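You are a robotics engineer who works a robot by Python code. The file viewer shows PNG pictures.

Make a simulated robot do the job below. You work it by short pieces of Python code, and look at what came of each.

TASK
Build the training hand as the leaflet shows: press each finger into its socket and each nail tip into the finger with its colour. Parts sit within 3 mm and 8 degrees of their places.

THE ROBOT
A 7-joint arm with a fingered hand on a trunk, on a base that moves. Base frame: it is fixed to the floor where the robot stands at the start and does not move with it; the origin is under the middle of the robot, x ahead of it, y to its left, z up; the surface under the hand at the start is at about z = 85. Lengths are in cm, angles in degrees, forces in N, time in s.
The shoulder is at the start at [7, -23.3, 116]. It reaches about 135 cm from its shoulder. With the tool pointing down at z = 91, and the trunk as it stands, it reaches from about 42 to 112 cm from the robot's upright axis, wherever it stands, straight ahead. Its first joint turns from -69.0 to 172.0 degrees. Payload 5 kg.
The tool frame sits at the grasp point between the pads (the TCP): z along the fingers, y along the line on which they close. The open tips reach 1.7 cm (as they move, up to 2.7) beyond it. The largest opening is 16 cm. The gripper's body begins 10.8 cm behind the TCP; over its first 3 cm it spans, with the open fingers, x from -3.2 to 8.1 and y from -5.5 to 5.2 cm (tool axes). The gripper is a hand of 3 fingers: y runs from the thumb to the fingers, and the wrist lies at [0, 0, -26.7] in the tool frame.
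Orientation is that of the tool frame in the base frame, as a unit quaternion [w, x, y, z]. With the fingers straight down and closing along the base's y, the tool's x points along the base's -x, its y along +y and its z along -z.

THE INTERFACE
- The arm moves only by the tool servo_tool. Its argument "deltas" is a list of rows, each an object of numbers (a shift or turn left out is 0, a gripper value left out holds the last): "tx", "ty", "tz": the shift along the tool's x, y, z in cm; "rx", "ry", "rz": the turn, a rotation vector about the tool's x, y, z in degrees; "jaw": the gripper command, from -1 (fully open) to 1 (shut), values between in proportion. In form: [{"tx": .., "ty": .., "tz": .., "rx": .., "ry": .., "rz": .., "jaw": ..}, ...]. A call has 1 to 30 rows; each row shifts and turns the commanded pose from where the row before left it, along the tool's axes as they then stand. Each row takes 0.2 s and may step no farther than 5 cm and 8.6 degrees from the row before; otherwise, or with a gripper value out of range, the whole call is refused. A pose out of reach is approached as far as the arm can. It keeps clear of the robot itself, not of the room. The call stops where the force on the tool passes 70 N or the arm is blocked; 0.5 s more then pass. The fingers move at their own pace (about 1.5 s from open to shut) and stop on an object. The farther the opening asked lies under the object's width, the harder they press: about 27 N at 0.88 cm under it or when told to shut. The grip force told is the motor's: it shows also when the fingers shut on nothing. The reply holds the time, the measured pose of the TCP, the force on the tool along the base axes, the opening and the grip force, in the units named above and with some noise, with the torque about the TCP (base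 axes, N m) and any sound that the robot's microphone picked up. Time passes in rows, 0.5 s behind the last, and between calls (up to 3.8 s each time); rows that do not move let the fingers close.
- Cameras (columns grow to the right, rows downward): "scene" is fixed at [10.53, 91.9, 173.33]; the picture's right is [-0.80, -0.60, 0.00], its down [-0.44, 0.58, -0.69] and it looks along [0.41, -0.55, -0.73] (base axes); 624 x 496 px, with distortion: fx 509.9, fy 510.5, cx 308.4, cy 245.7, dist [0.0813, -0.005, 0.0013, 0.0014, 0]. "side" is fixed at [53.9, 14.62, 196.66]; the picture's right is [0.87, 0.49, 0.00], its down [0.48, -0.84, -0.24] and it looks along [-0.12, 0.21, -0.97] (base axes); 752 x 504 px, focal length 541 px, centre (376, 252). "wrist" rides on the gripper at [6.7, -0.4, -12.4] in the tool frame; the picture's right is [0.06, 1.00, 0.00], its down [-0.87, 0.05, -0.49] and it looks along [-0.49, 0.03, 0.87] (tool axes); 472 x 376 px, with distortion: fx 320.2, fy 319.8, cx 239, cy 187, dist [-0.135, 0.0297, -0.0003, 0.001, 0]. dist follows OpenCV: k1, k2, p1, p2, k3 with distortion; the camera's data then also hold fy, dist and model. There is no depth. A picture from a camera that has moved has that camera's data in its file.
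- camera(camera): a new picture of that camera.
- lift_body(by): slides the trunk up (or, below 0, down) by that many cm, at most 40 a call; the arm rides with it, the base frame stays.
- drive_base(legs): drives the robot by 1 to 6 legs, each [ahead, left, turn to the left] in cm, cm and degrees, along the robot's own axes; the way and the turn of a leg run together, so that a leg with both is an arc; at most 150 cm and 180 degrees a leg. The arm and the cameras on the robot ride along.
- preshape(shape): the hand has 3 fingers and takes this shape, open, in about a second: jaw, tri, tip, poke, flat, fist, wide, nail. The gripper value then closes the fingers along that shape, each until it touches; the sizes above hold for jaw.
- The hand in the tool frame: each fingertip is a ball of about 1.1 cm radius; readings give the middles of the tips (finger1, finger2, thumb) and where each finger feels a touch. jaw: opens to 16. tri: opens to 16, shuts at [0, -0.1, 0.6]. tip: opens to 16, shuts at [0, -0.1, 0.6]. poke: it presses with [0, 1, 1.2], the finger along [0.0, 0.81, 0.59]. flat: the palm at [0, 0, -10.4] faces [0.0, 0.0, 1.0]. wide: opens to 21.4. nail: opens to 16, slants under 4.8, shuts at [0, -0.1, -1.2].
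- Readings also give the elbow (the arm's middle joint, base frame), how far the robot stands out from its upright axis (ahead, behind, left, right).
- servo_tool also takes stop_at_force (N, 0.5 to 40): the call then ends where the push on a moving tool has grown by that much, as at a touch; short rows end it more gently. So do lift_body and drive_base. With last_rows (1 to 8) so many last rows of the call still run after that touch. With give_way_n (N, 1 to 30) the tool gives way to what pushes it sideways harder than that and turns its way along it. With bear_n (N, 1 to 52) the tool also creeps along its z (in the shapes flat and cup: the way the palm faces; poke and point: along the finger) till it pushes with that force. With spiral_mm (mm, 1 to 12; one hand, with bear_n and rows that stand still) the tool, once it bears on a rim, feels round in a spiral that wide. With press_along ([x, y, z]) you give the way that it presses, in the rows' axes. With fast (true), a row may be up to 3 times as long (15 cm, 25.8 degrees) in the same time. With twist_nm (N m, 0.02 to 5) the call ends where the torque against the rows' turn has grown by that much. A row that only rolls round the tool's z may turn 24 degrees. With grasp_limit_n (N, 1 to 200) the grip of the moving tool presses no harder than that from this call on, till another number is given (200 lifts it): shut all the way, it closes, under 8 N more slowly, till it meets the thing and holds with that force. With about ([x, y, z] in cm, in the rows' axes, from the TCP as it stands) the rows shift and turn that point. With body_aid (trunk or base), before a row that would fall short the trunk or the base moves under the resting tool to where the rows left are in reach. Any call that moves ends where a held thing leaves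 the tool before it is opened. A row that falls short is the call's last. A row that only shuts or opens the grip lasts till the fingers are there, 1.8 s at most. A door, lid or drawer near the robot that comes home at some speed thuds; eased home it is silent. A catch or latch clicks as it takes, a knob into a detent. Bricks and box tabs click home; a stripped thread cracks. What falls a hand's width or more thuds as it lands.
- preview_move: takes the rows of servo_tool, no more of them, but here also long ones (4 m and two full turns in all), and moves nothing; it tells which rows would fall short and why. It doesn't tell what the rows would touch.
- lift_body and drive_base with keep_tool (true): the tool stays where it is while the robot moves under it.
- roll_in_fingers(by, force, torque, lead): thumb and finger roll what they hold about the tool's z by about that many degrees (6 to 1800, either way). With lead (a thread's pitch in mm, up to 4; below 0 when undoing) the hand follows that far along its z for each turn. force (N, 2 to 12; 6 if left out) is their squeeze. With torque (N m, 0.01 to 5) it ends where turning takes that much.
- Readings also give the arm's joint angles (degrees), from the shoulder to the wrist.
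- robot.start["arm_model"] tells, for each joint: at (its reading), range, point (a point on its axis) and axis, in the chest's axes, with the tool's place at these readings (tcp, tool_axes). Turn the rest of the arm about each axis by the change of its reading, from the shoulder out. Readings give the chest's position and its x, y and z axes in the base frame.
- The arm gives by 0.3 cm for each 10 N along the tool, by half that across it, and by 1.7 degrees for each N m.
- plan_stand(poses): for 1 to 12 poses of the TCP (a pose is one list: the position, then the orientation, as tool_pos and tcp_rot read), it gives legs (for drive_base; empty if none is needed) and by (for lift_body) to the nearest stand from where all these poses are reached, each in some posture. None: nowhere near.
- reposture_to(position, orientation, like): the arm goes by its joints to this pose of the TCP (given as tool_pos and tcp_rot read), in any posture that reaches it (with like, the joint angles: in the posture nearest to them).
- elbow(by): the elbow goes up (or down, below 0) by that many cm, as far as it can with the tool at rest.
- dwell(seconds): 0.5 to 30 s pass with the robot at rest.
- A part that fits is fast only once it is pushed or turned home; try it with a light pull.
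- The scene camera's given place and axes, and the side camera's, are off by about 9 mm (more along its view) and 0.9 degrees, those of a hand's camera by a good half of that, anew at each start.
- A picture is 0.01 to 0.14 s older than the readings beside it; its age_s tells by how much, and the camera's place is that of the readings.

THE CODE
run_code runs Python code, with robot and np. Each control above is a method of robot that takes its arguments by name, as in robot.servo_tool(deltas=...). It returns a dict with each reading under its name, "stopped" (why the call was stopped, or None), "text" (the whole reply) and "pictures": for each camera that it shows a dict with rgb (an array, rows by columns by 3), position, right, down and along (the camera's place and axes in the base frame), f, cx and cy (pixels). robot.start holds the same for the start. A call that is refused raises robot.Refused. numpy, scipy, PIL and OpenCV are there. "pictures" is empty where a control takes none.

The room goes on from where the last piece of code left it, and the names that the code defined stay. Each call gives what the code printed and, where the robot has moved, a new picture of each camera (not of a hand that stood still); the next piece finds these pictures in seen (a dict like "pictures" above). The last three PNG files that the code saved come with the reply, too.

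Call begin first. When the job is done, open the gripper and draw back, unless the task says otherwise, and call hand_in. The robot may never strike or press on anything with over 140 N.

Request:
begin()

```text
The code runs in /workdir/runs/start0.
t: 0.0
tool_pos: [77.92, 1.41, 116.61]
tcp_rot: [0.0, 0.001, 1.0, 0.0]
ft_force: [0.0, 0.0, -0.4]
wrist_torque: [0.0, 0.0, 0.01]
opening: 15.98
finger_force: 0.0
shape: jaw
fingertips: [[1.51, 9.01, 0.66], [-1.54, 8.97, 0.64], [0.01, -9.19, 0.64]]
joint angles: [131.6, 12.6, -111.7, 84.8, -83.7, 40.9, 66.6]
elbow: [49.35, -32.17, 151.89]
trunk travel left (down, up): [-55.0, 39.0]
robot x, y, heading: [-0.01, -0.08, -0.2]
stands out: [84.4, 28.0, 28.0, 41.6]
chest position: [0.62, -0.18, 115.94]
chest axes: [[1.0, 0.0, -0.0047], [0.0, 1.0, 0.0021], [0.0047, -0.0021, 1.0]]
at 0 s; pictures: scene, wrist, side
```

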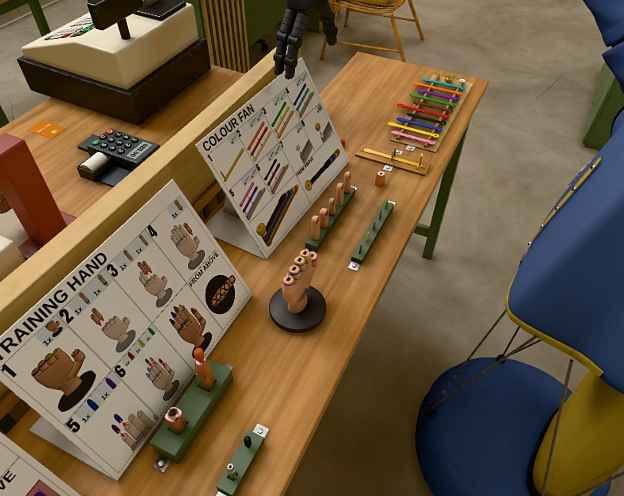

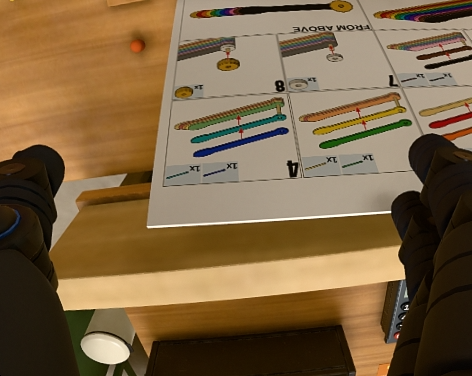

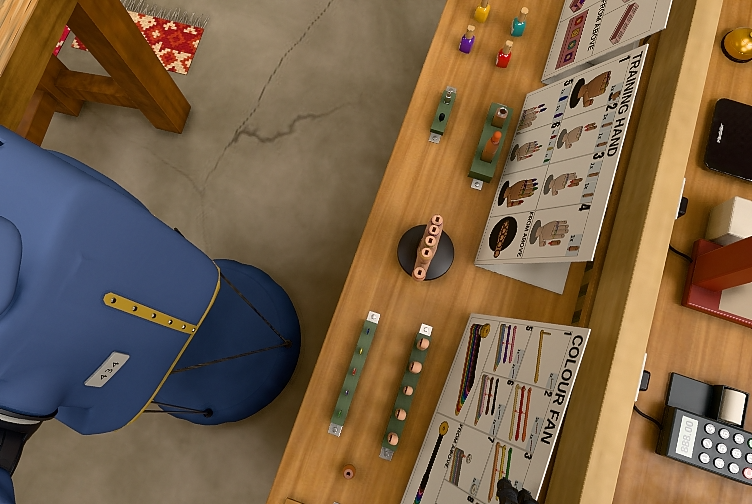

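```python
import numpy as np, cv2
from PIL import Image
print(robot.start.keys())
for k,v in robot.start.items():
    if k!='pictures': print(k, v)
for k,v in robot.start['pictures'].items():
    print(k,{a:(b if a!='rgb' else b.shape) for a,b in v.items()})
def crop(p,box,s,name):
    im=Image.fromarray(p['rgb']).crop(box)
    im=im.resize((int(im.width*s),int(im.height*s)),Image.BICUBIC); im.save(name); return im
P=robot.start['pictures']
crop(P['scene'],(0,160,340,496),3.5,'a.png')
crop(P['side'],(300,180,500,500),4,'b.png')
crop(P['side'],(400,20,670,300),4,'c.png')
```

```text
dict_keys(['stopped', 'text', 't', 'tool_pos', 'tcp_rot', 'ft_force', 'wrist_torque', 'opening', 'finger_force', 'shape', 'fingertips', 'joint angles', 'elbow', 'trunk travel left (down, up)', 'robot x, y, heading', 'stands out', 'chest position', 'chest axes', 'pictures', 'arm_model'])
stopped None
text t: 0.0
tool_pos: [77.92, 1.41, 116.61]
tcp_rot: [0.0, 0.001, 1.0, 0.0]
ft_force: [0.0, 0.0, -0.4]
wrist_torque: [0.0, 0.0, 0.01]
opening: 15.98
finger_force: 0.0
shape: jaw
fingertips: [[1.51, 9.01, 0.66], [-1.54, 8.97, 0.64], [0.01, -9.19, 0.64]]
joint angles: [131.6, 12.6, -111.7, 84.8, -83.7, 40.9, 66.6]
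elbow: [49.35, -32.17, 151.89]
trunk travel left (down, up): [-55.0, 39.0]
robot x, y, heading: [-0.01, -0.08, -0.2]
stands out: [84.4, 28.0, 28.0, 41.6]
chest position: [0.62, -0.18, 115.94]
chest axes: [[1.0, 0.0, -0.0047], [0.0, 1.0, 0.0021], [0.0047, -0.0021, 1.0]]
t 0.0
tool_pos [77.92, 1.41, 116.61]
tcp_rot [0.0, 0.001, 1.0, 0.0]
ft_force [0.0, 0.0, -0.4]
wrist_torque [0.0, 0.0, 0.01]
opening 15.98
finger_force 0.0
shape jaw
fingertips [[1.51, 9.01, 0.66], [-1.54, 8.97, 0.64], [0.01, -9.19, 0.64]]
joint angles [131.6, 12.6, -111.7, 84.8, -83.7, 40.9, 66.6]
elbow [49.35, -32.17, 151.89]
trunk travel left (down, up) [-55.0, 39.0]
robot x, y, heading [-0.01, -0.08, -0.2]
stands out [84.4, 28.0, 28.0, 41.6]
chest position [0.62, -0.18, 115.94]
chest axes [[1.0, 0.0, -0.0047], [0.0, 1.0, 0.0021], [0.0047, -0.0021, 1.0]]
arm_model {'at': [131.6, 12.57, -111.7, 84.77, -83.69, 40.94, 66.59], 'range': [[-66.0, 170.0], [-23.0, 147.0], [-147.0, 147.0], [2.0, 144.0], [-84.0, 84.0], [-115.0, 115.0], [-172.0, 172.0]], 'point': [[6.46, -14.28, 0.11], [6.46, -23.08, 0.13], [18.71, -26.72, 11.11], [48.78, -31.81, 36.2], [70.96, 4.53, 35.2], [76.69, 2.05, 28.14], [76.73, 2.03, 22.64]], 'axis': [[0.0, -1.0, 0.0021], [0.6674, -0.0016, -0.7447], [0.7269, -0.2163, 0.6518], [-0.5601, 0.3625, 0.7449], [0.6877, -0.298, 0.6621], [0.3976, 0.9176, 0.0], [0.0083, -0.0036, -1.0]], 'slides': [False, False, False, False, False, False, False], 'tcp': [76.91, 1.95, 1.47], 'tool_axes': [[-1.0, 0.0002, -0.0083], [0.0003, 1.0, -0.0036], [0.0083, -0.0036, -1.0]]}
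scene {'position': array([ 10.53,  91.9 , 173.33]), 'right': array([-0.7985, -0.602 ,  0.    ]), 'down': array([-0.4377,  0.5806, -0.6865]), 'along': array([ 0.4133, -0.5482, -0.7271]), 'f': 509.9, 'cx': 308.4, 'cy': 245.7, 'fy': 510.5, 'dist': array([ 0.0813, -0.005 ,  0.0013,  0.0014,  0.    ]), 'model': 'radial', 'age_s': 0.098, 'rgb': (496, 624, 3)}
wrist {'position': array([ 71.4 ,   1.06, 129.01]), 'right': array([-6.240e-02,  9.981e-01,  6.000e-04]), 'down': array([0.8694, 0.0541, 0.4912]), 'along': array([ 0.4902,  0.0312, -0.8711]), 'f': 320.2, 'cx': 239.0, 'cy': 187.0, 'fy': 319.8, 'dist': array([-0.135 ,  0.0297, -0.0003,  0.001 ,  0.    ]), 'model': 'radial', 'age_s': 0.017, 'rgb': (376, 472, 3)}
side {'position': array([ 53.9 ,  14.62, 196.66]), 'right': array([0.8707, 0.4918, 0.    ]), 'down': array([ 0.4771, -0.8447, -0.2428]), 'along': array([-0.1194,  0.2114, -0.9701]), 'f': 540.8, 'cx': 376.0, 'cy': 252.0, 'age_s': 0.06, 'rgb': (504, 752, 3)}
at 0 s; pictures: a.png, b.png, c.png
```

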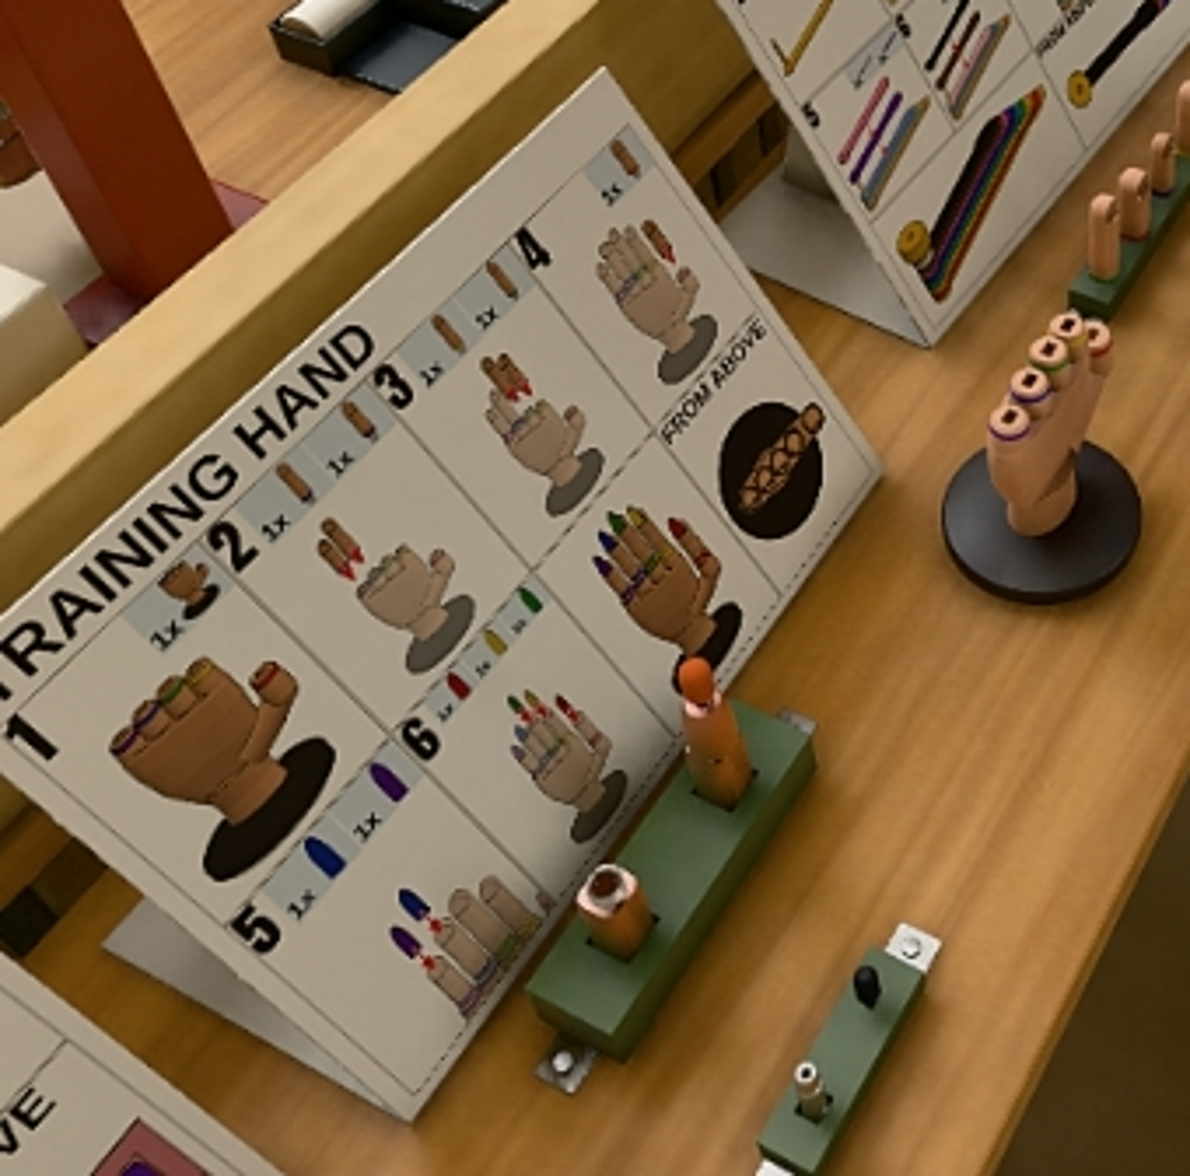

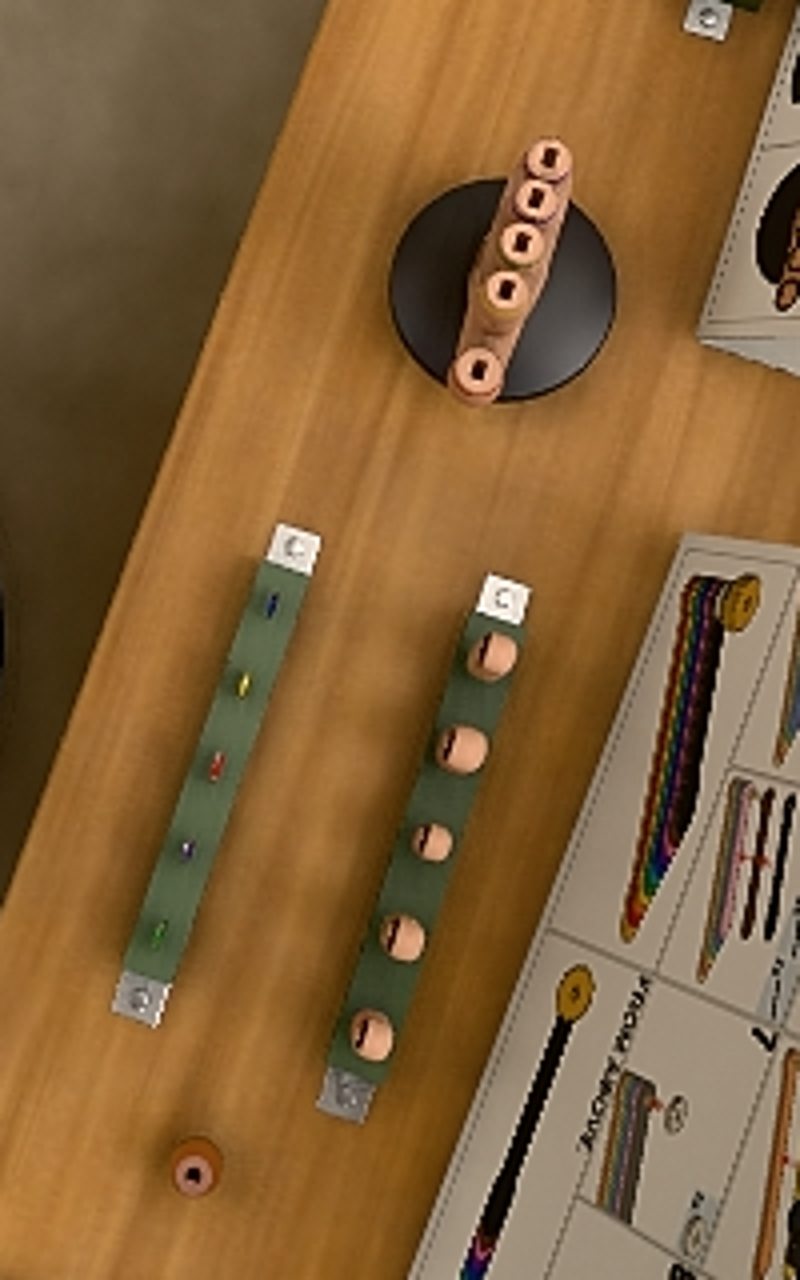

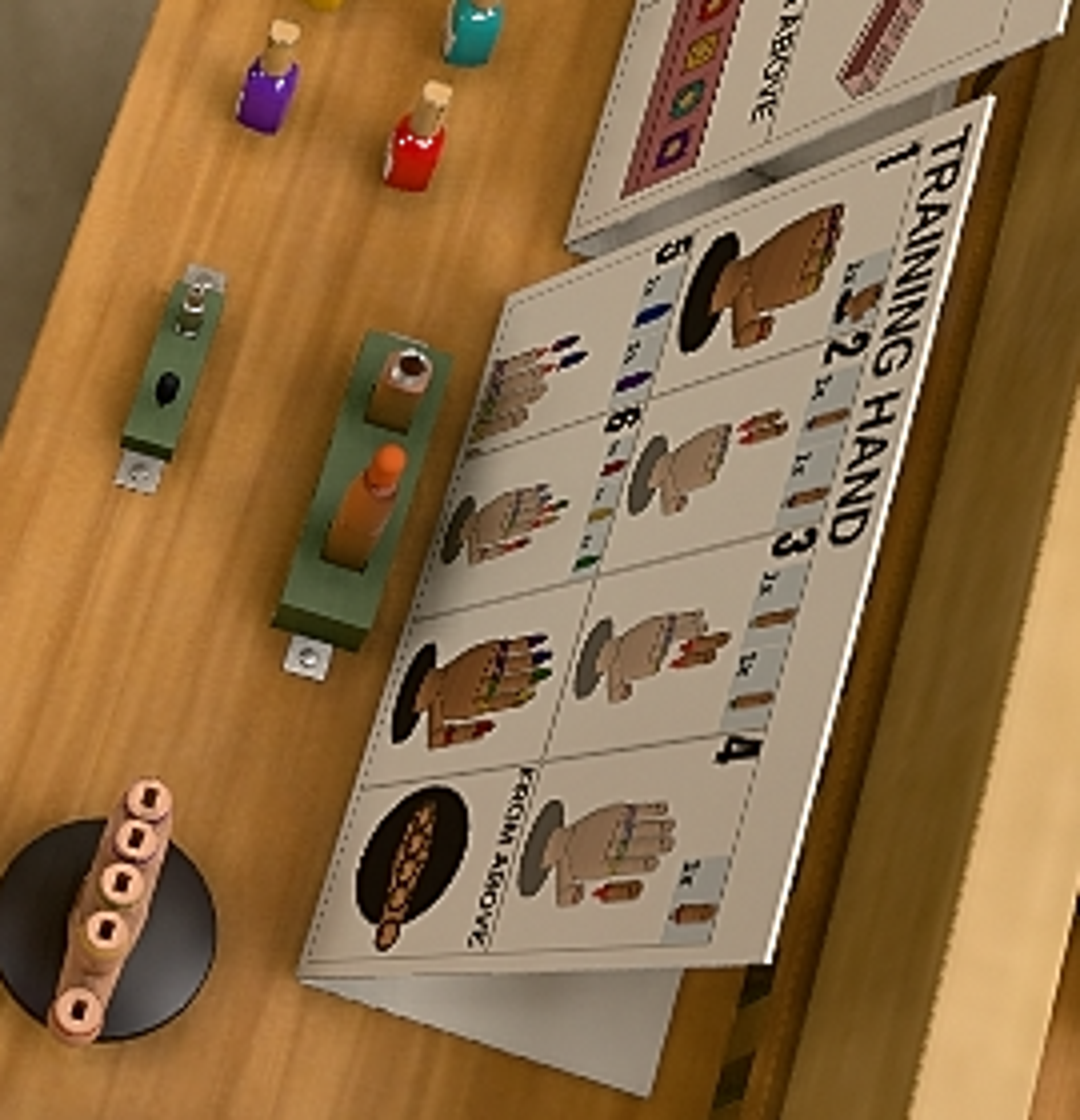

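```python
from scipy.spatial.transform import Rotation as Rot
import time
def camK(p):
    return np.array([[p['f'],0,p['cx']],[0,p.get('fy',p['f']),p['cy']],[0,0,1.]]), np.array(p.get('dist',np.zeros(5)),float)
def camR(p): return np.array([p['right'],p['down'],p['along']],float)
def ray(p,u,v):
    K,d=camK(p)
    x=cv2.undistortPointsIter(np.array([[[u,v]]],float),K,d,None,None,(cv2.TERM_CRITERIA_COUNT|cv2.TERM_CRITERIA_EPS,50,1e-9))[0,0]
    r=camR(p).T@np.array([x[0],x[1],1.]); return np.array(p['position'],float), r/np.linalg.norm(r)
def onz(p,u,v,z):
    o,r=ray(p,u,v); return o+r*(z-o[2])/r[2]
def proj(p,X):
    K,d=camK(p); X=np.atleast_2d(np.array(X,float))
    Y=(X-p['position'])@camR(p).T
    return cv2.projectPoints(Y,np.zeros(3),np.zeros(3),K,d)[0][:,0]
def tri(obs):
    A=np.zeros((3,3));b=np.zeros(3);rs=[]
    for p,u,v in obs:
        o,r=ray(p,u,v);M=np.eye(3)-np.outer(r,r);A+=M;b+=M@o;rs.append((o,M))
    X=np.linalg.solve(A,b); return X,[round(float(np.linalg.norm(M@(X-o))),3) for o,M in rs]
np.set_printoptions(precision=2,suppress=True,linewidth=160)
S,D=P['scene'],P['side']
sc=lambda x,y:(x/3.5-.5,160+y/3.5-.5)
sd=lambda x,y:(300+x/4-.5,180+y/4-.5)
for n,a,b in [('pinky',(1009,419),(549,158)),('ring',(1030,381),(536,199)),('mid',(1050,348),(522,242)),('idx',(1069,324),(507,289)),('thumb',(1095,334),(479,370))]:
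    print(n,tri([(S,*sc(*a)),(D,*sd(*b))]))
for n,b,z in [('nail rack a',(294,548),85),('nail rack b',(140,998),85),('fing rack a',(503,598),85),('fing rack b',(346,1094),85),('base',(503,290),86),('thing',(195,1170),88),('leaflet corner',(700,340),85),('fan corner',(683,535),85)]:
    print(n,onz(D,*sd(*b),z))
crop(S,(260,140,420,340),6,'a.png')
```

```text
pinky (array([ 49.09,  46.52, 101.4 ]), [0.296, 0.296])
ring (array([ 49.5 ,  44.26, 102.06]), [0.263, 0.263])
mid (array([ 49.9 ,  42.04, 102.41]), [0.245, 0.245])
idx (array([ 50.32,  39.84, 102.13]), [0.229, 0.229])
thumb (array([50.85, 36.78, 98.3 ]), [0.205, 0.205])
nail rack a [46.38 26.68 85.  ]
nail rack b [50.7   3.68 85.  ]
fing rack a [56.99 29.73 85.  ]
fing rack b [61.7   4.78 85.  ]
base [49.33 43.84 86.  ]
thing [56.95 -1.39 88.  ]
leaflet corner [59.65 46.83 85.  ]
fan corner [63.57 37.17 85.  ]
at 0 s; pictures: a.png
```

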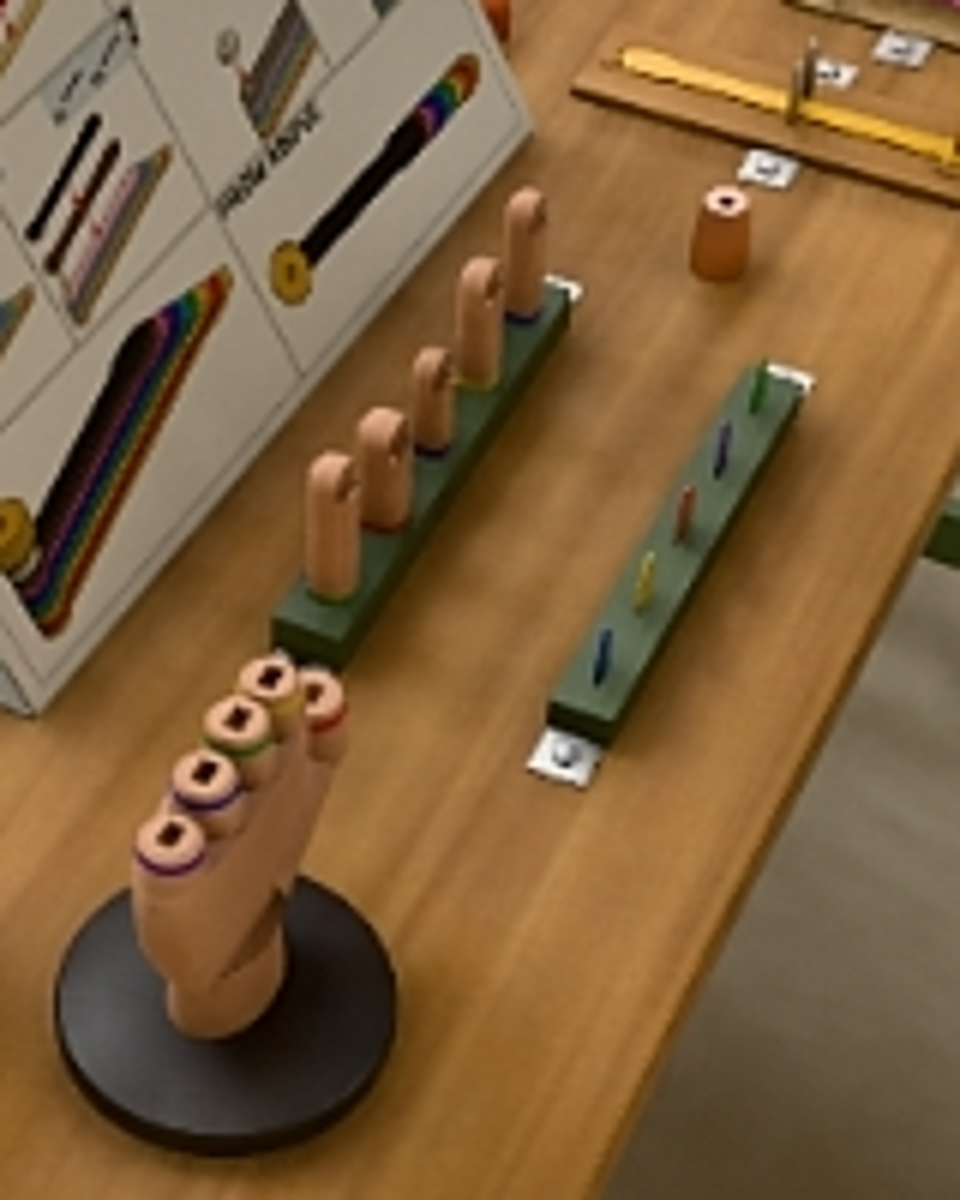

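```python
last=robot.start
LOG=[]
def Rq(q): return Rot.from_quat([q[1],q[2],q[3],q[0]]).as_matrix()
def qR(R):
    q=Rot.from_matrix(R).as_quat(); return [q[3],q[0],q[1],q[2]]
def pose(r=None):
    r=r or last
    return np.array(r['tool_pos'],float),Rq(r['tcp_rot'])
R0=np.array([[-1,0,0],[0,1,0],[0,0,-1.]])
def Rz(a): return Rot.from_euler('z',a,degrees=True).as_matrix()
def Rdown(yaw=0,pitch=0,roll=0):
    # yaw about base z; pitch>0 tilts the fingers forward (away from the camera side)
    return Rz(yaw)@Rot.from_euler('y',-pitch,degrees=True).as_matrix()@Rot.from_euler('x',roll,degrees=True).as_matrix()@R0
def rows_to(p1,R1,p0=None,Ra=None,step=3.0,astep=6.0,jaw=None):
    if p0 is None: p0,Ra=pose()
    p1=np.array(p1,float)
    rv=Rot.from_matrix(Ra.T@R1).as_rotvec(degrees=True)
    n=int(max(1,np.ceil(np.linalg.norm(p1-p0)/step),np.ceil(np.linalg.norm(rv)/astep)))
    rows=[];R=Ra.copy()
    for i in range(n):
        d=R.T@((p1-p0)/n)
        row=dict(tx=float(d[0]),ty=float(d[1]),tz=float(d[2]),rx=float(rv[0]/n),ry=float(rv[1]/n),rz=float(rv[2]/n))
        if jaw is not None: row['jaw']=jaw
        rows.append(row);R=R@Rot.from_rotvec(rv/n,degrees=True).as_matrix()
    return rows
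def servo(rows,**kw):
    global last
    last=robot.servo_tool(deltas=rows,**kw)
    if last['stopped']: print('STOPPED',last['stopped'])
    return last
def goto(p1,R1=None,step=3.0,astep=6.0,jaw=None,**kw):
    if R1 is None: R1=pose()[1]
    rows=rows_to(p1,R1,step=step,astep=astep,jaw=jaw)
    for i in range(0,len(rows),30):
        r=servo(rows[i:i+30],**kw)
        if r['stopped']: break
    return r
def brief(r=None):
    r=r or last
    p,R=pose(r)
    e=Rot.from_matrix(R@R0.T).as_euler('ZYX',degrees=True)
    print('t',r['t'],'pos',p,'yaw/pitch/roll',e*[1,-1,1],'F',r['ft_force'],'T',r['wrist_torque'],'open',r['opening'],'ff',r['finger_force'],'J',r['joint angles'])
for p,R in [((45,60,122),Rdown(10.6,25)),((50,42,112),Rdown(10.6)),((50,42,112),Rdown(100.6)),((50,42,112),Rdown(-79.4)),((60,10,93),Rdown(100.6)),((60,10,93),Rdown(-79.4)),((49,10,89),Rdown(100.6)),((49,10,89),Rdown(-79.4))]:
    print(p,robot.preview_move(deltas=rows_to(p,R,step=5,astep=8))['text'])
```

```text
(45, 60, 122) would fall short: row 10, 11, 12, 13, 14 (row 10: the arm would meet the robot's body; short by 4.6 cm and 2.0 degrees; no clear posture reaches the last pose from here; it does with the base 0.0 cm ahead and 20.0 to the left; it does with the tool turned by [27.0, 5.0, 13.0] degrees about the base axes; with body_aid the robot looks for a place from which the rows are in reach)
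fingertips at the last pose, as now bent (base frame): [[42.2, 68.8, 120.9], [44.8, 69.3, 122.2], [46.8, 51.1, 121.7]]
(50, 42, 112) would fall short: row 10 (row 10: the arm would meet the robot's body; short by 1.2 cm and 0.0 degrees; another posture of the arm reaches the last pose; with body_aid the robot looks for a place from which the rows are in reach)
fingertips at the last pose, as now bent (base frame): [[46.7, 50.7, 111.5], [49.7, 51.2, 111.5], [51.6, 33.1, 111.7]]
(50, 42, 112) would fall short: row 13 (row 13: the arm would meet the robot's body; short by 3.6 cm and 8.0 degrees; another posture of the arm reaches the last pose; with body_aid the robot looks for a place from which the rows are in reach)
fingertips at the last pose, as now bent (base frame): [[41.3, 39.0, 111.5], [40.8, 41.9, 111.5], [58.9, 43.8, 111.7]]
(50, 42, 112) would fall short: row 10 (row 10: joint 5, 7 at its end (1 is at the shoulder); short by 4.6 cm and 8.0 degrees; the last pose is in reach with the trunk moved by 5.0 cm; with body_aid the robot looks for a place from which the rows are in reach)
fingertips at the last pose, as now bent (base frame): [[58.5, 45.3, 111.5], [59.0, 42.3, 111.5], [40.8, 40.4, 111.7]]
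(60, 10, 93) every row is in reach
fingertips at the last pose, as now bent (base frame): [[51.4, 7.0, 92.4], [50.8, 9.9, 92.4], [69.0, 11.8, 92.6]]
(60, 10, 93) would fall short: row 10 (row 10: joint 5, 7 at its end (1 is at the shoulder); short by 2.0 cm and 5.0 degrees; another posture of the arm reaches the last pose; with body_aid the robot looks for a place from which the rows are in reach)
fingertips at the last pose, as now bent (base frame): [[68.5, 13.3, 92.5], [69.1, 10.3, 92.5], [50.9, 8.4, 92.7]]
(49, 10, 89) every row is in reach
fingertips at the last pose, as now bent (base frame): [[40.4, 6.9, 88.5], [39.8, 9.9, 88.5], [58.0, 11.8, 88.7]]
(49, 10, 89) would fall short: row 9, 10 (row 9: joint 5, 7 at its end (1 is at the shoulder); short by 3.2 cm and 6.0 degrees; another posture of the arm reaches the last pose; with body_aid the robot looks for a place from which the rows are in reach)
fingertips at the last pose, as now bent (base frame): [[57.5, 13.2, 88.5], [58.1, 10.3, 88.5], [39.9, 8.4, 88.7]]
at 0 s; pictures: scene, wrist, side
```

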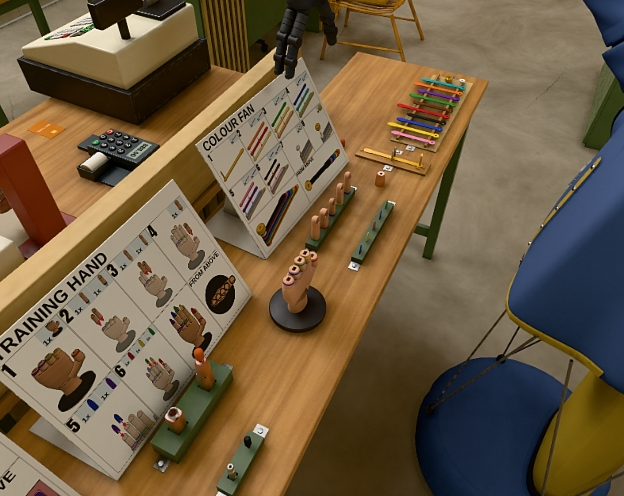

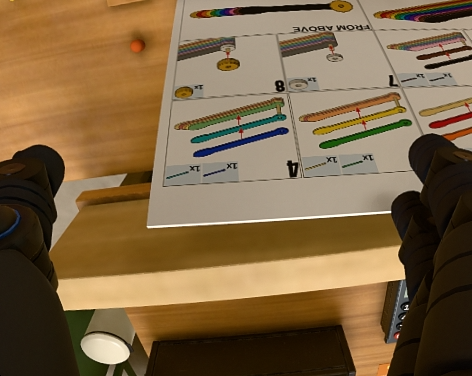

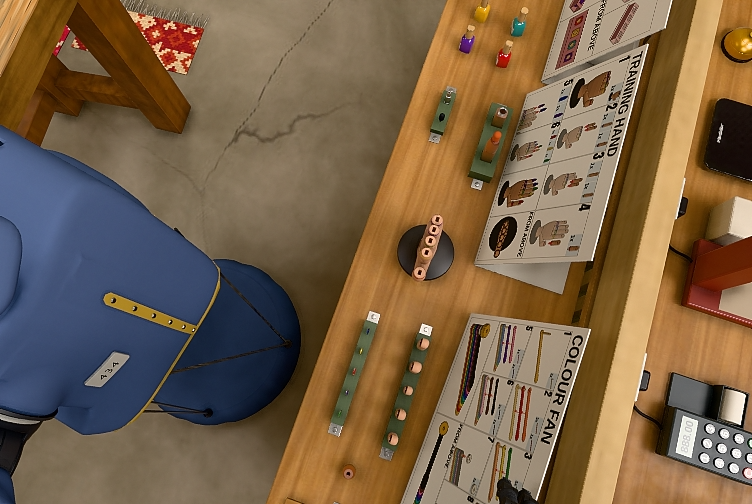

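```python
for n,uv,z in [('leg foot',(183,130),0),('leg foot2',(30,140),0),('other table corner',(75,0),75),('other table',(0,125),75),('edge1',(438,0),85),('edge2',(268,503),85),('fan top',(590,329),107),('lf top',(592,261),107)]:
    print(n,onz(D,*uv,z))
print(tri([(S,175,180),(D,592,261)]),tri([(S,302,57),(D,545,540)]))
print(tri([(S,252,295),(D,475,265)]),tri([(S,265,258),(D,471,314)]),tri([(S,196,144),(D,590,329)]))
poses=[]
for p,R in [((45,60,122),Rdown(10.6,25)),((50,42,112),Rdown(10.6)),((50,42,112),Rdown(100.6)),((60,10,93),Rdown(100.6)),((49,10,89),Rdown(100.6))]:
    poses.append(list(p)+qR(R))
print(robot.plan_stand(poses=poses))
```

```text
leg foot [-61.64  63.27   0.  ]
leg foot2 [-111.86   29.95   -0.  ]
other table corner [-63.41  61.65  75.  ]
other table [-57.6   23.66  75.  ]
edge1 [ 22.38 100.8   85.  ]
edge2 [ 46.49 -14.14  85.  ]
fan top [ 80.05  40.12 107.  ]
lf top [ 75.65  50.86 107.  ]
(array([ 74.06,  48.24, 113.41]), [0.044, 0.044]) (array([ 79.57,   7.37, 119.86]), [2.932, 2.932])
(array([59.78, 46.02, 87.99]), [0.175, 0.175]) (array([63.82, 36.64, 88.51]), [0.422, 0.422]) (array([ 78.27,  38.34, 113.79]), [0.227, 0.227])
{'stopped': None, 'text': 'legs: [[0.0, 0.0, 30.0]]\nby: 0.0', 'legs': [[0.0, 0.0, 30.0]], 'by': 0.0, 'pictures': {}}
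at 0 s; pictures: scene, wrist, side
```

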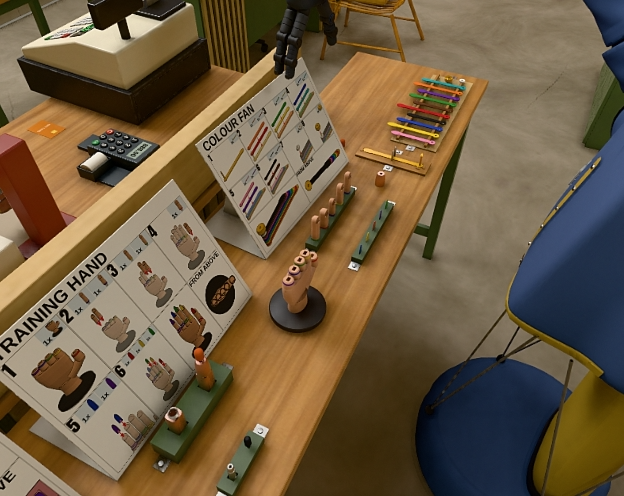

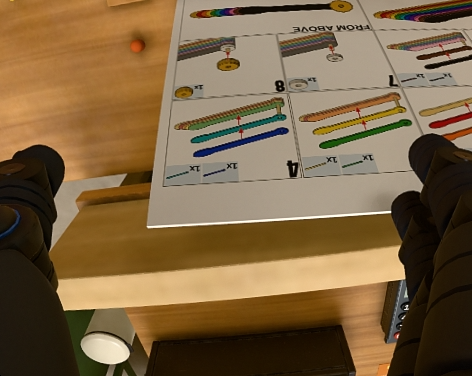

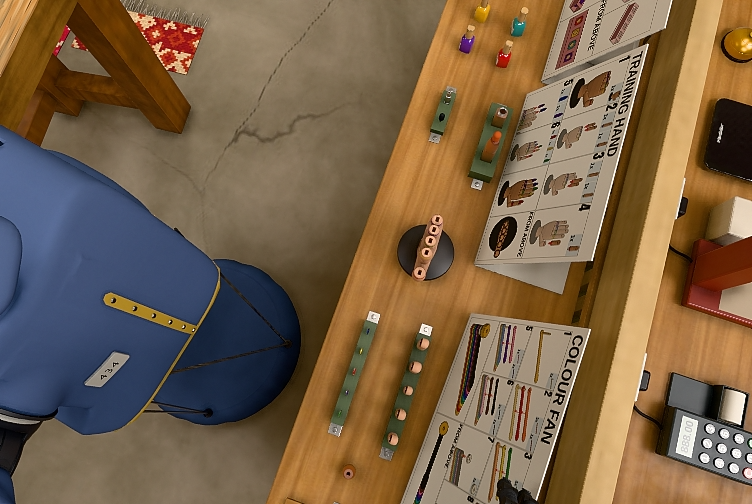

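```python
last=robot.lift_body(by=15); brief()
last=robot.drive_base(legs=[[-14,34,0],[0,0,11]]); print(last['text'])
```

```text
t 2.4 pos [ 78.08   1.5  131.6 ] yaw/pitch/roll [-0.11 -0.    0.  ] F [-0.6, 0.1, 0.8] T [-0.01, 0.01, -0.01] open 15.98 ff 0.0 J [131.7, 12.6, -111.6, 84.7, -83.8, 41.1, 66.5]
t: 5.6
tool_pos: [62.09, 50.04, 131.72]
tcp_rot: [-0.001, -0.096, 0.995, 0.001]
ft_force: [0.2, -0.6, 0.9]
wrist_torque: [0.05, 0.01, 0.05]
opening: 15.99
finger_force: 0.1
shape: jaw
fingertips: [[1.5, 9.05, 0.61], [-1.46, 9.02, 0.59], [0.01, -9.19, 0.64]]
joint angles: [131.7, 12.7, -111.6, 84.8, -83.9, 41.1, 66.5]
elbow: [40.57, 11.87, 166.55]
trunk travel left (down, up): [-69.8, 24.2]
robot x, y, heading: [-14.24, 34.0, 11.0]
stands out: [84.3, 28.0, 28.0, 41.9]
chest position: [-13.64, 33.6, 130.79]
chest axes: [[0.9814, 0.192, -0.0044], [-0.192, 0.9814, 0.0032], [0.0049, -0.0023, 1.0]]
at 6 s; pictures: scene, wrist, side
```

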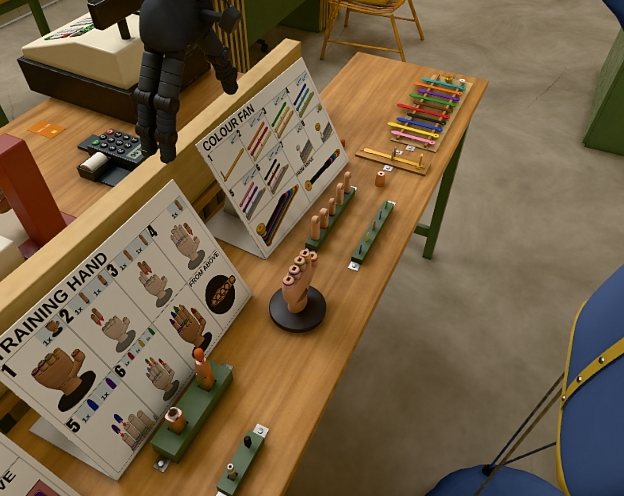

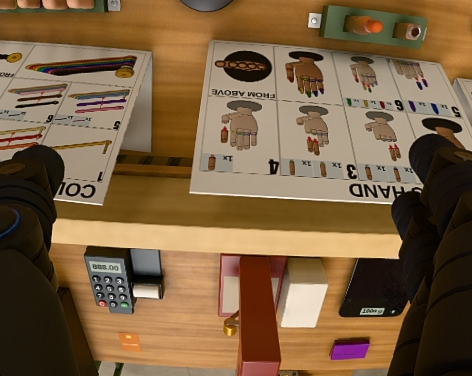

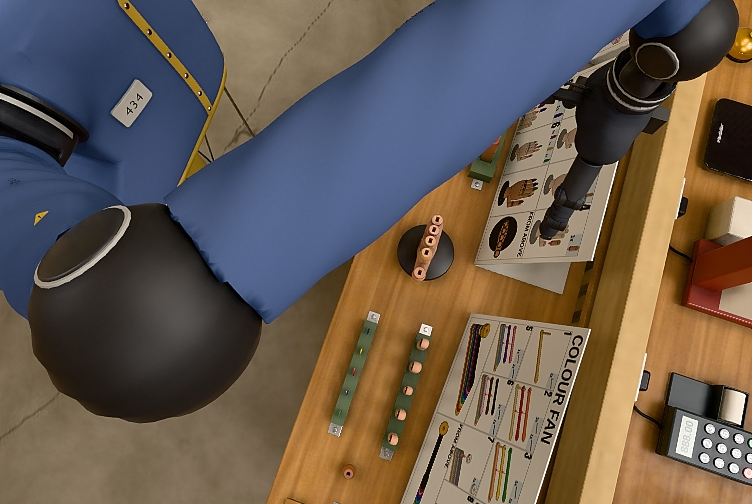

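```python
CAMT=np.array([6.7,-0.4,-12.4])
U=np.array([-np.sin(np.radians(11)),np.cos(np.radians(11)),0]);N=np.array([np.cos(np.radians(11)),np.sin(np.radians(11)),0]);Z=np.array([0,0,1.])
SHOTS=[]
def shot(cam='wrist'):
    r=robot.camera(camera=cam)
    p=r['pictures'][cam]
    if 'tool_pos' in r: p['tool']=pose(r)
    else: p['tool']=pose()
    if cam=='wrist': SHOTS.append(p)
    return p
def show(p,name,s=2.5,box=None,rot=0):
    im=Image.fromarray(p['rgb'])
    if box: im=im.crop(box)
    im=im.resize((int(im.width*s),int(im.height*s)),Image.BICUBIC)
    if rot: im=im.rotate(rot,expand=True)
    im.save(name)
R=Rdown(11,25); c=np.array([63.2,66,100.7])-25*N+19*Z
p=c-R@CAMT; print(p)
print(robot.preview_move(deltas=rows_to(p,R))['text'])
```

```text
[ 49.69  63.78 111.29]
every row is in reach
fingertips at the last pose, as now bent (base frame): [[46.8, 72.6, 110.1], [49.5, 73.1, 111.4], [51.6, 55.0, 110.9]]
at 6 s; pictures: scene, wrist, side
```

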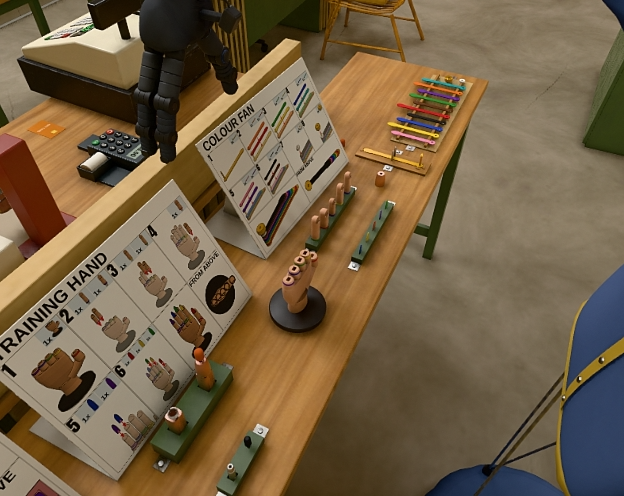

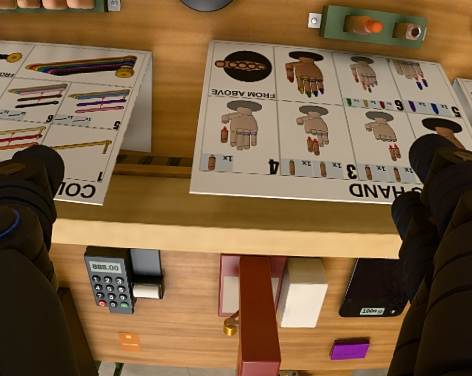

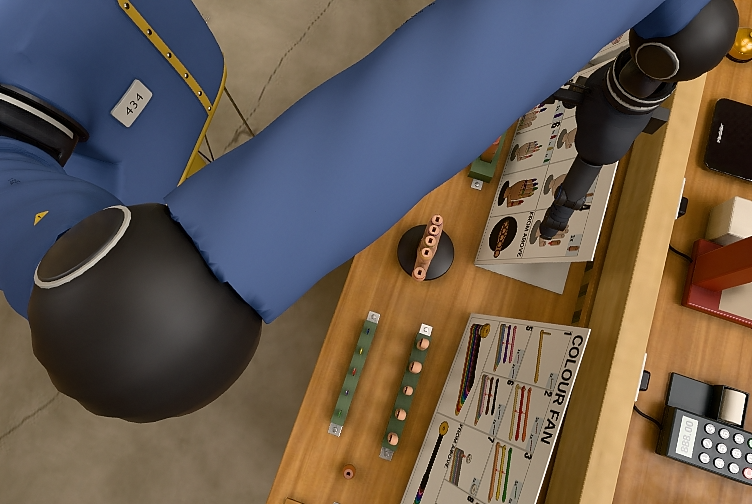

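```python
goto(p,R);brief()
w=shot(); show(w,'a.png',3,rot=180)
print(robot.camera(camera='wrist').keys())
```

```text
t 8.6 pos [ 49.4   64.03 111.32] yaw/pitch/roll [10.81 24.69 -0.02] F [0.7, 0.4, 0.0] T [0.0, -0.02, 0.04] open 15.99 ff 0.1 J [127.8, 0.5, -112.5, 112.5, -64.7, 3.6, 110.5]
dict_keys(['stopped', 'text', 'taken', 'pictures'])
at 9 s; pictures: scene, wrist, side, a.png
```

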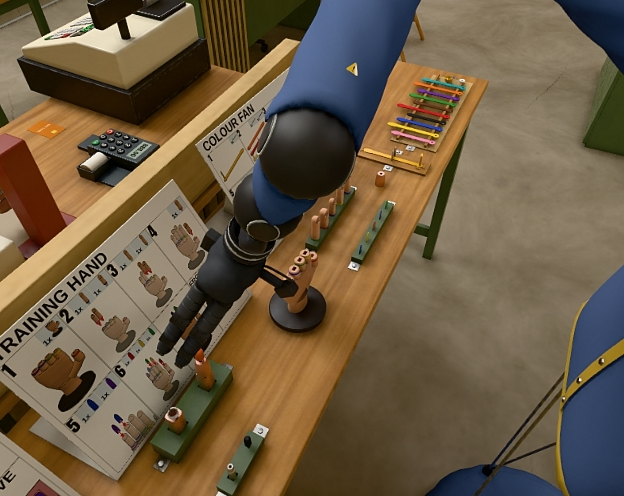

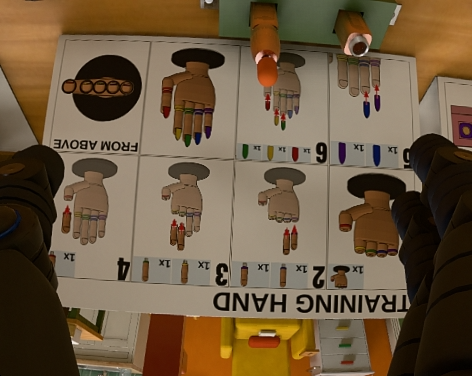

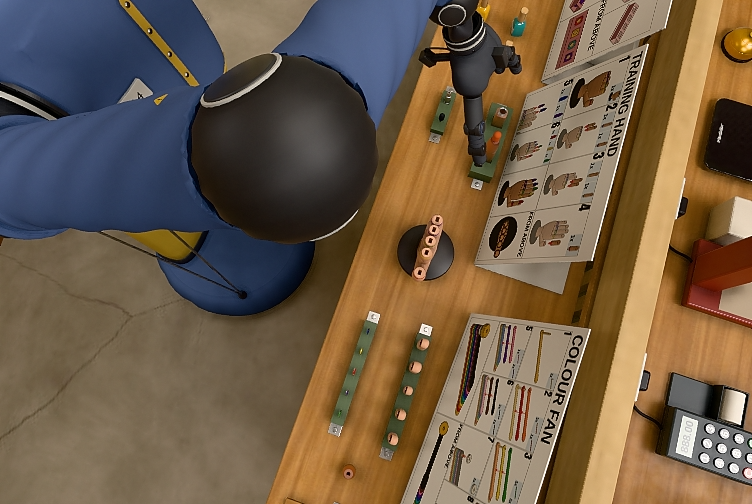

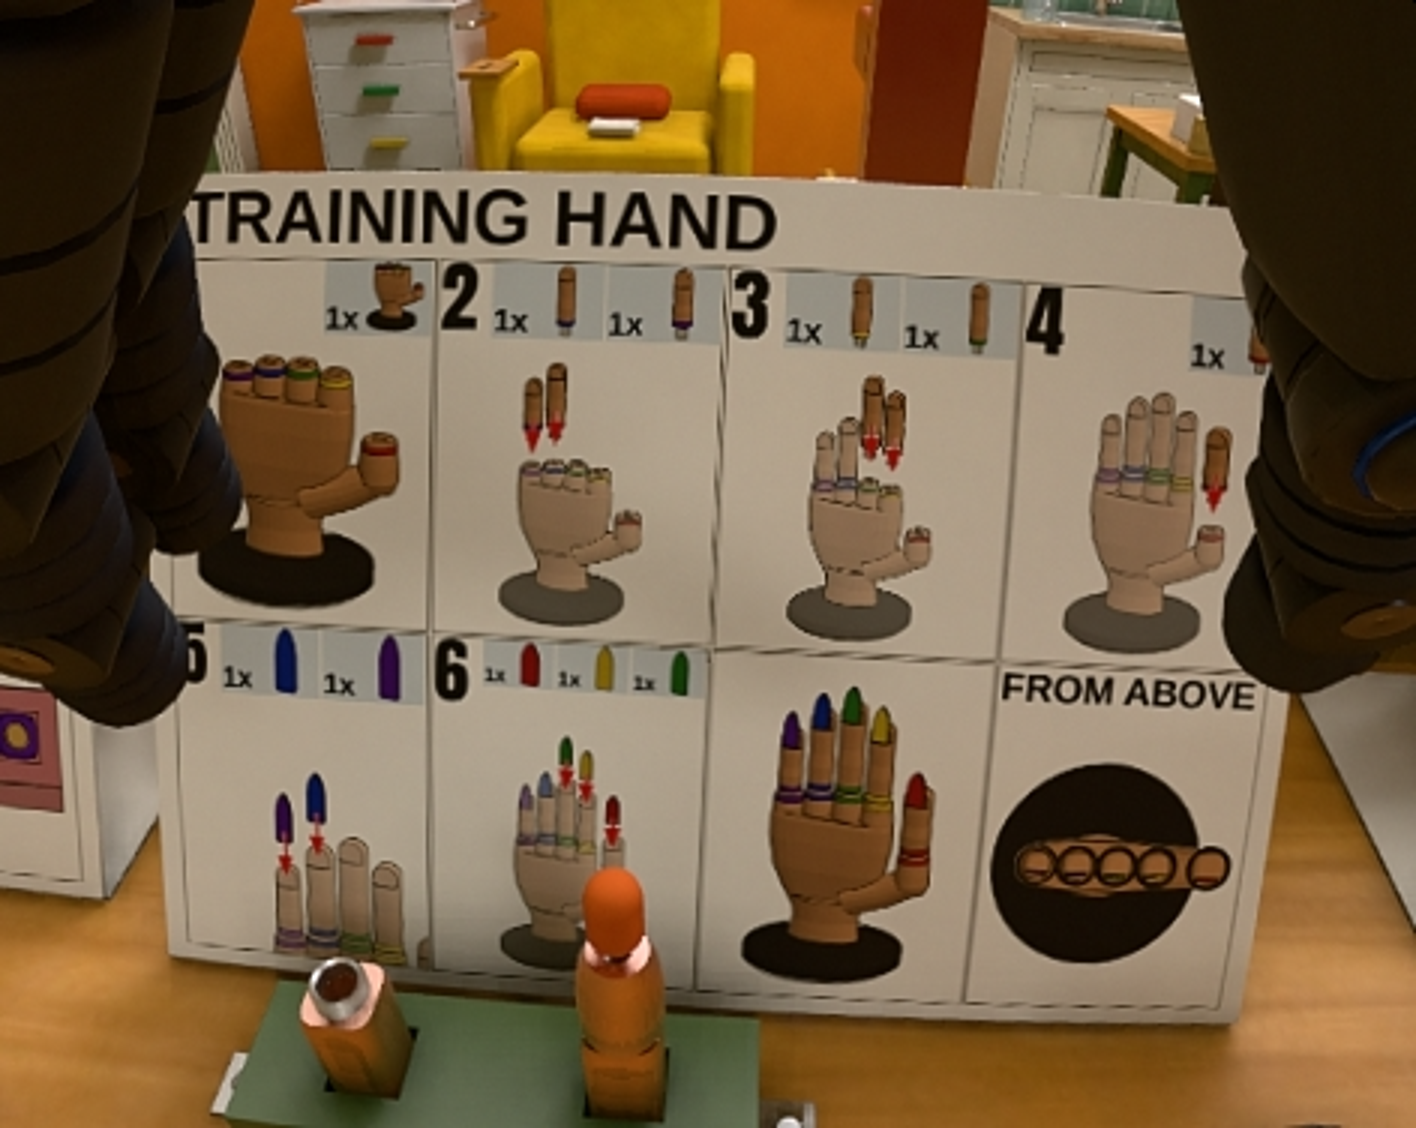

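```python
R=Rdown(11,25); p=np.array([49.4,64,111.3])-9*U+3.5*N-5*Z
goto(p,R);brief()
w=shot(); show(w,'a.png',5,box=(100,20,380,230),rot=180)
```

```text
t 9.9 pos [ 54.67  55.84 106.18] yaw/pitch/roll [11.4  25.31  0.03] F [0.4, -0.1, -0.6] T [0.01, 0.0, 0.01] open 15.99 ff 0.1 J [124.6, 7.9, -118.9, 116.6, -61.3, -3.7, 105.0]
at 10 s; pictures: scene, wrist, side, a.png
```

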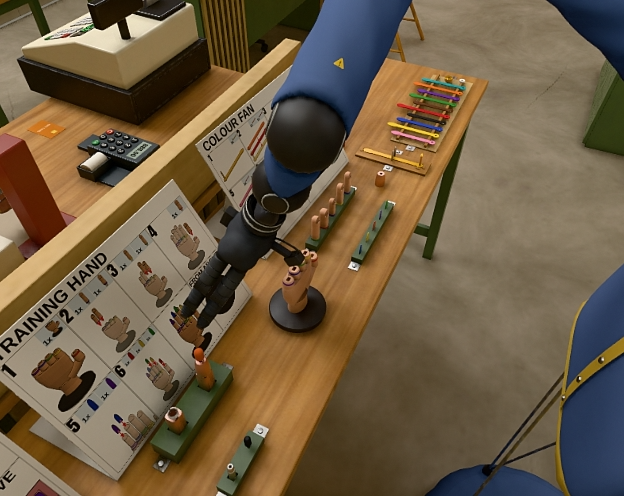

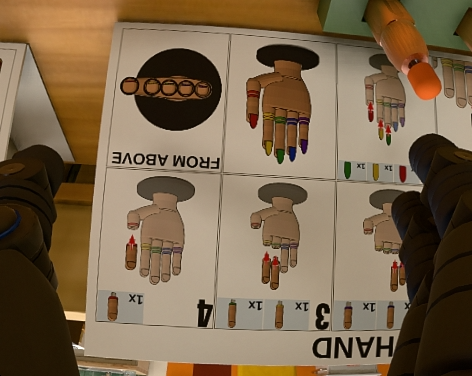

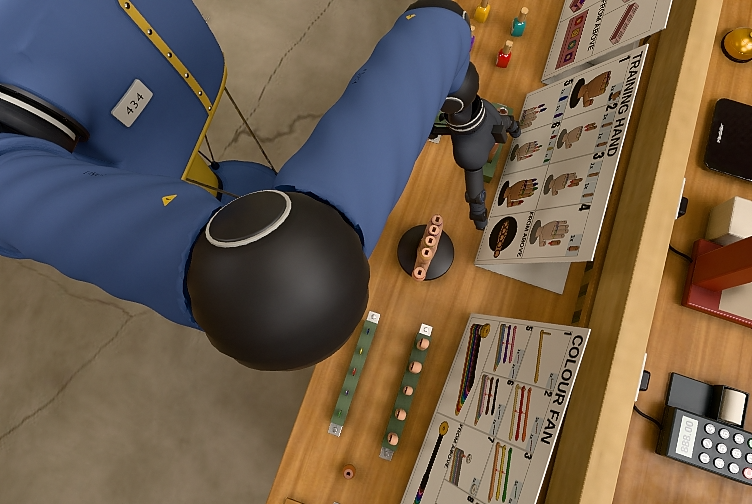

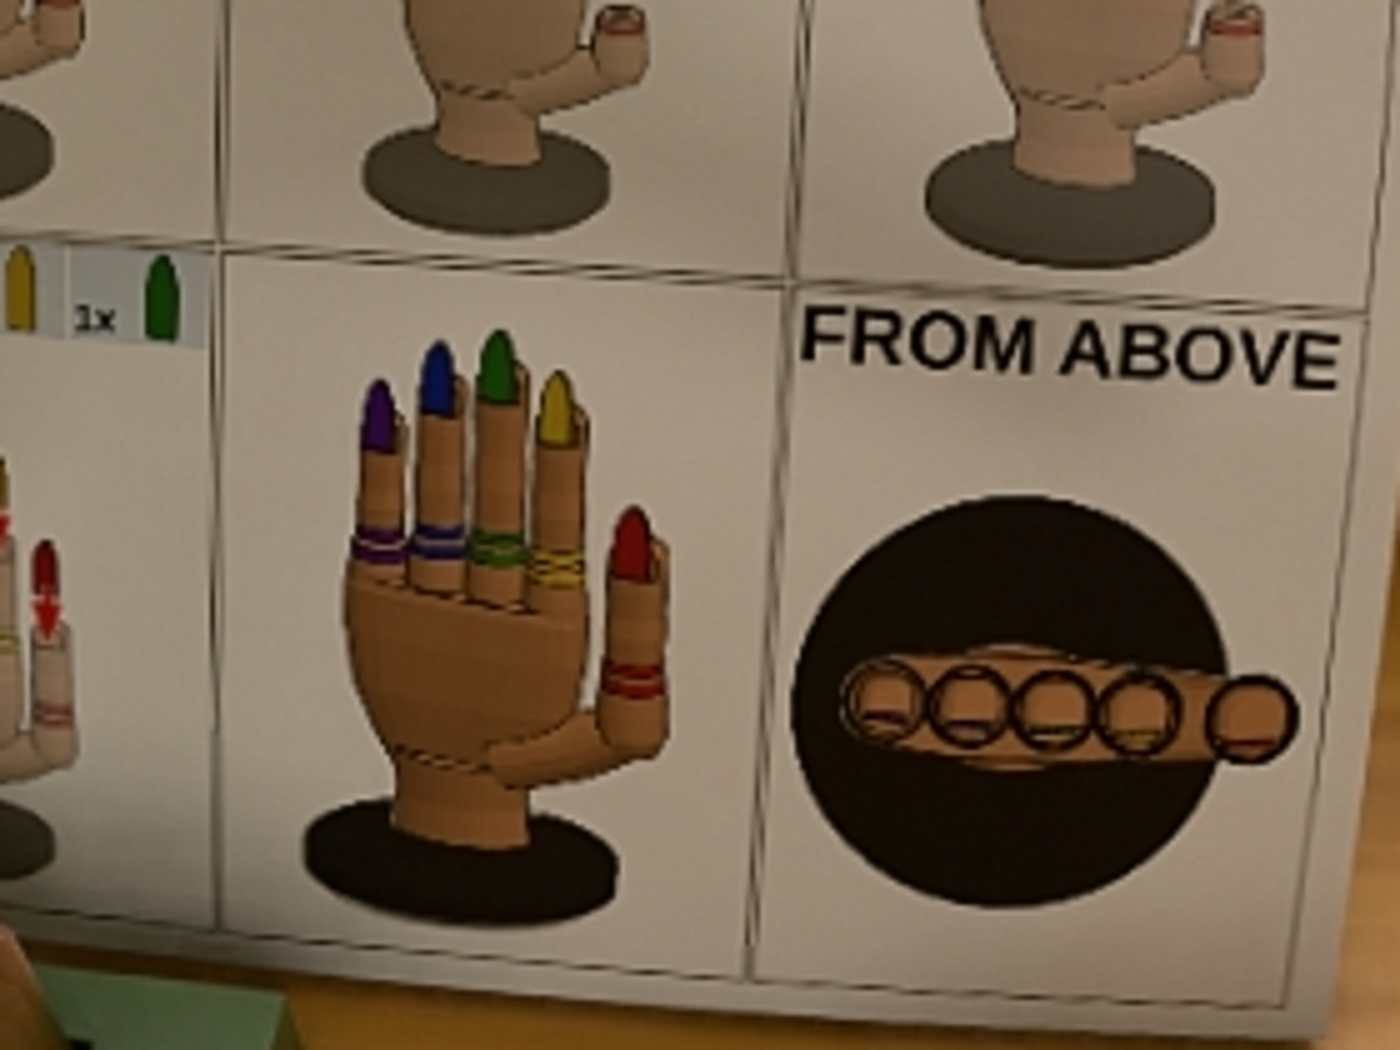

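```python
goto([50,54,116],Rdown(11,10))
goto([50,42,109],Rdown(11,0));brief()
w=shot(); show(w,'a.png',3,rot=180)
```

```text
t 12.6 pos [ 49.98  41.76 108.98] yaw/pitch/roll [11.02 -0.7  -0.05] F [0.1, 0.1, 0.6] T [-0.03, 0.04, 0.0] open 15.99 ff 0.1 J [126.0, 23.4, -118.0, 118.2, -63.9, 23.5, 92.0]
at 13 s; pictures: scene, wrist, side, a.png
```

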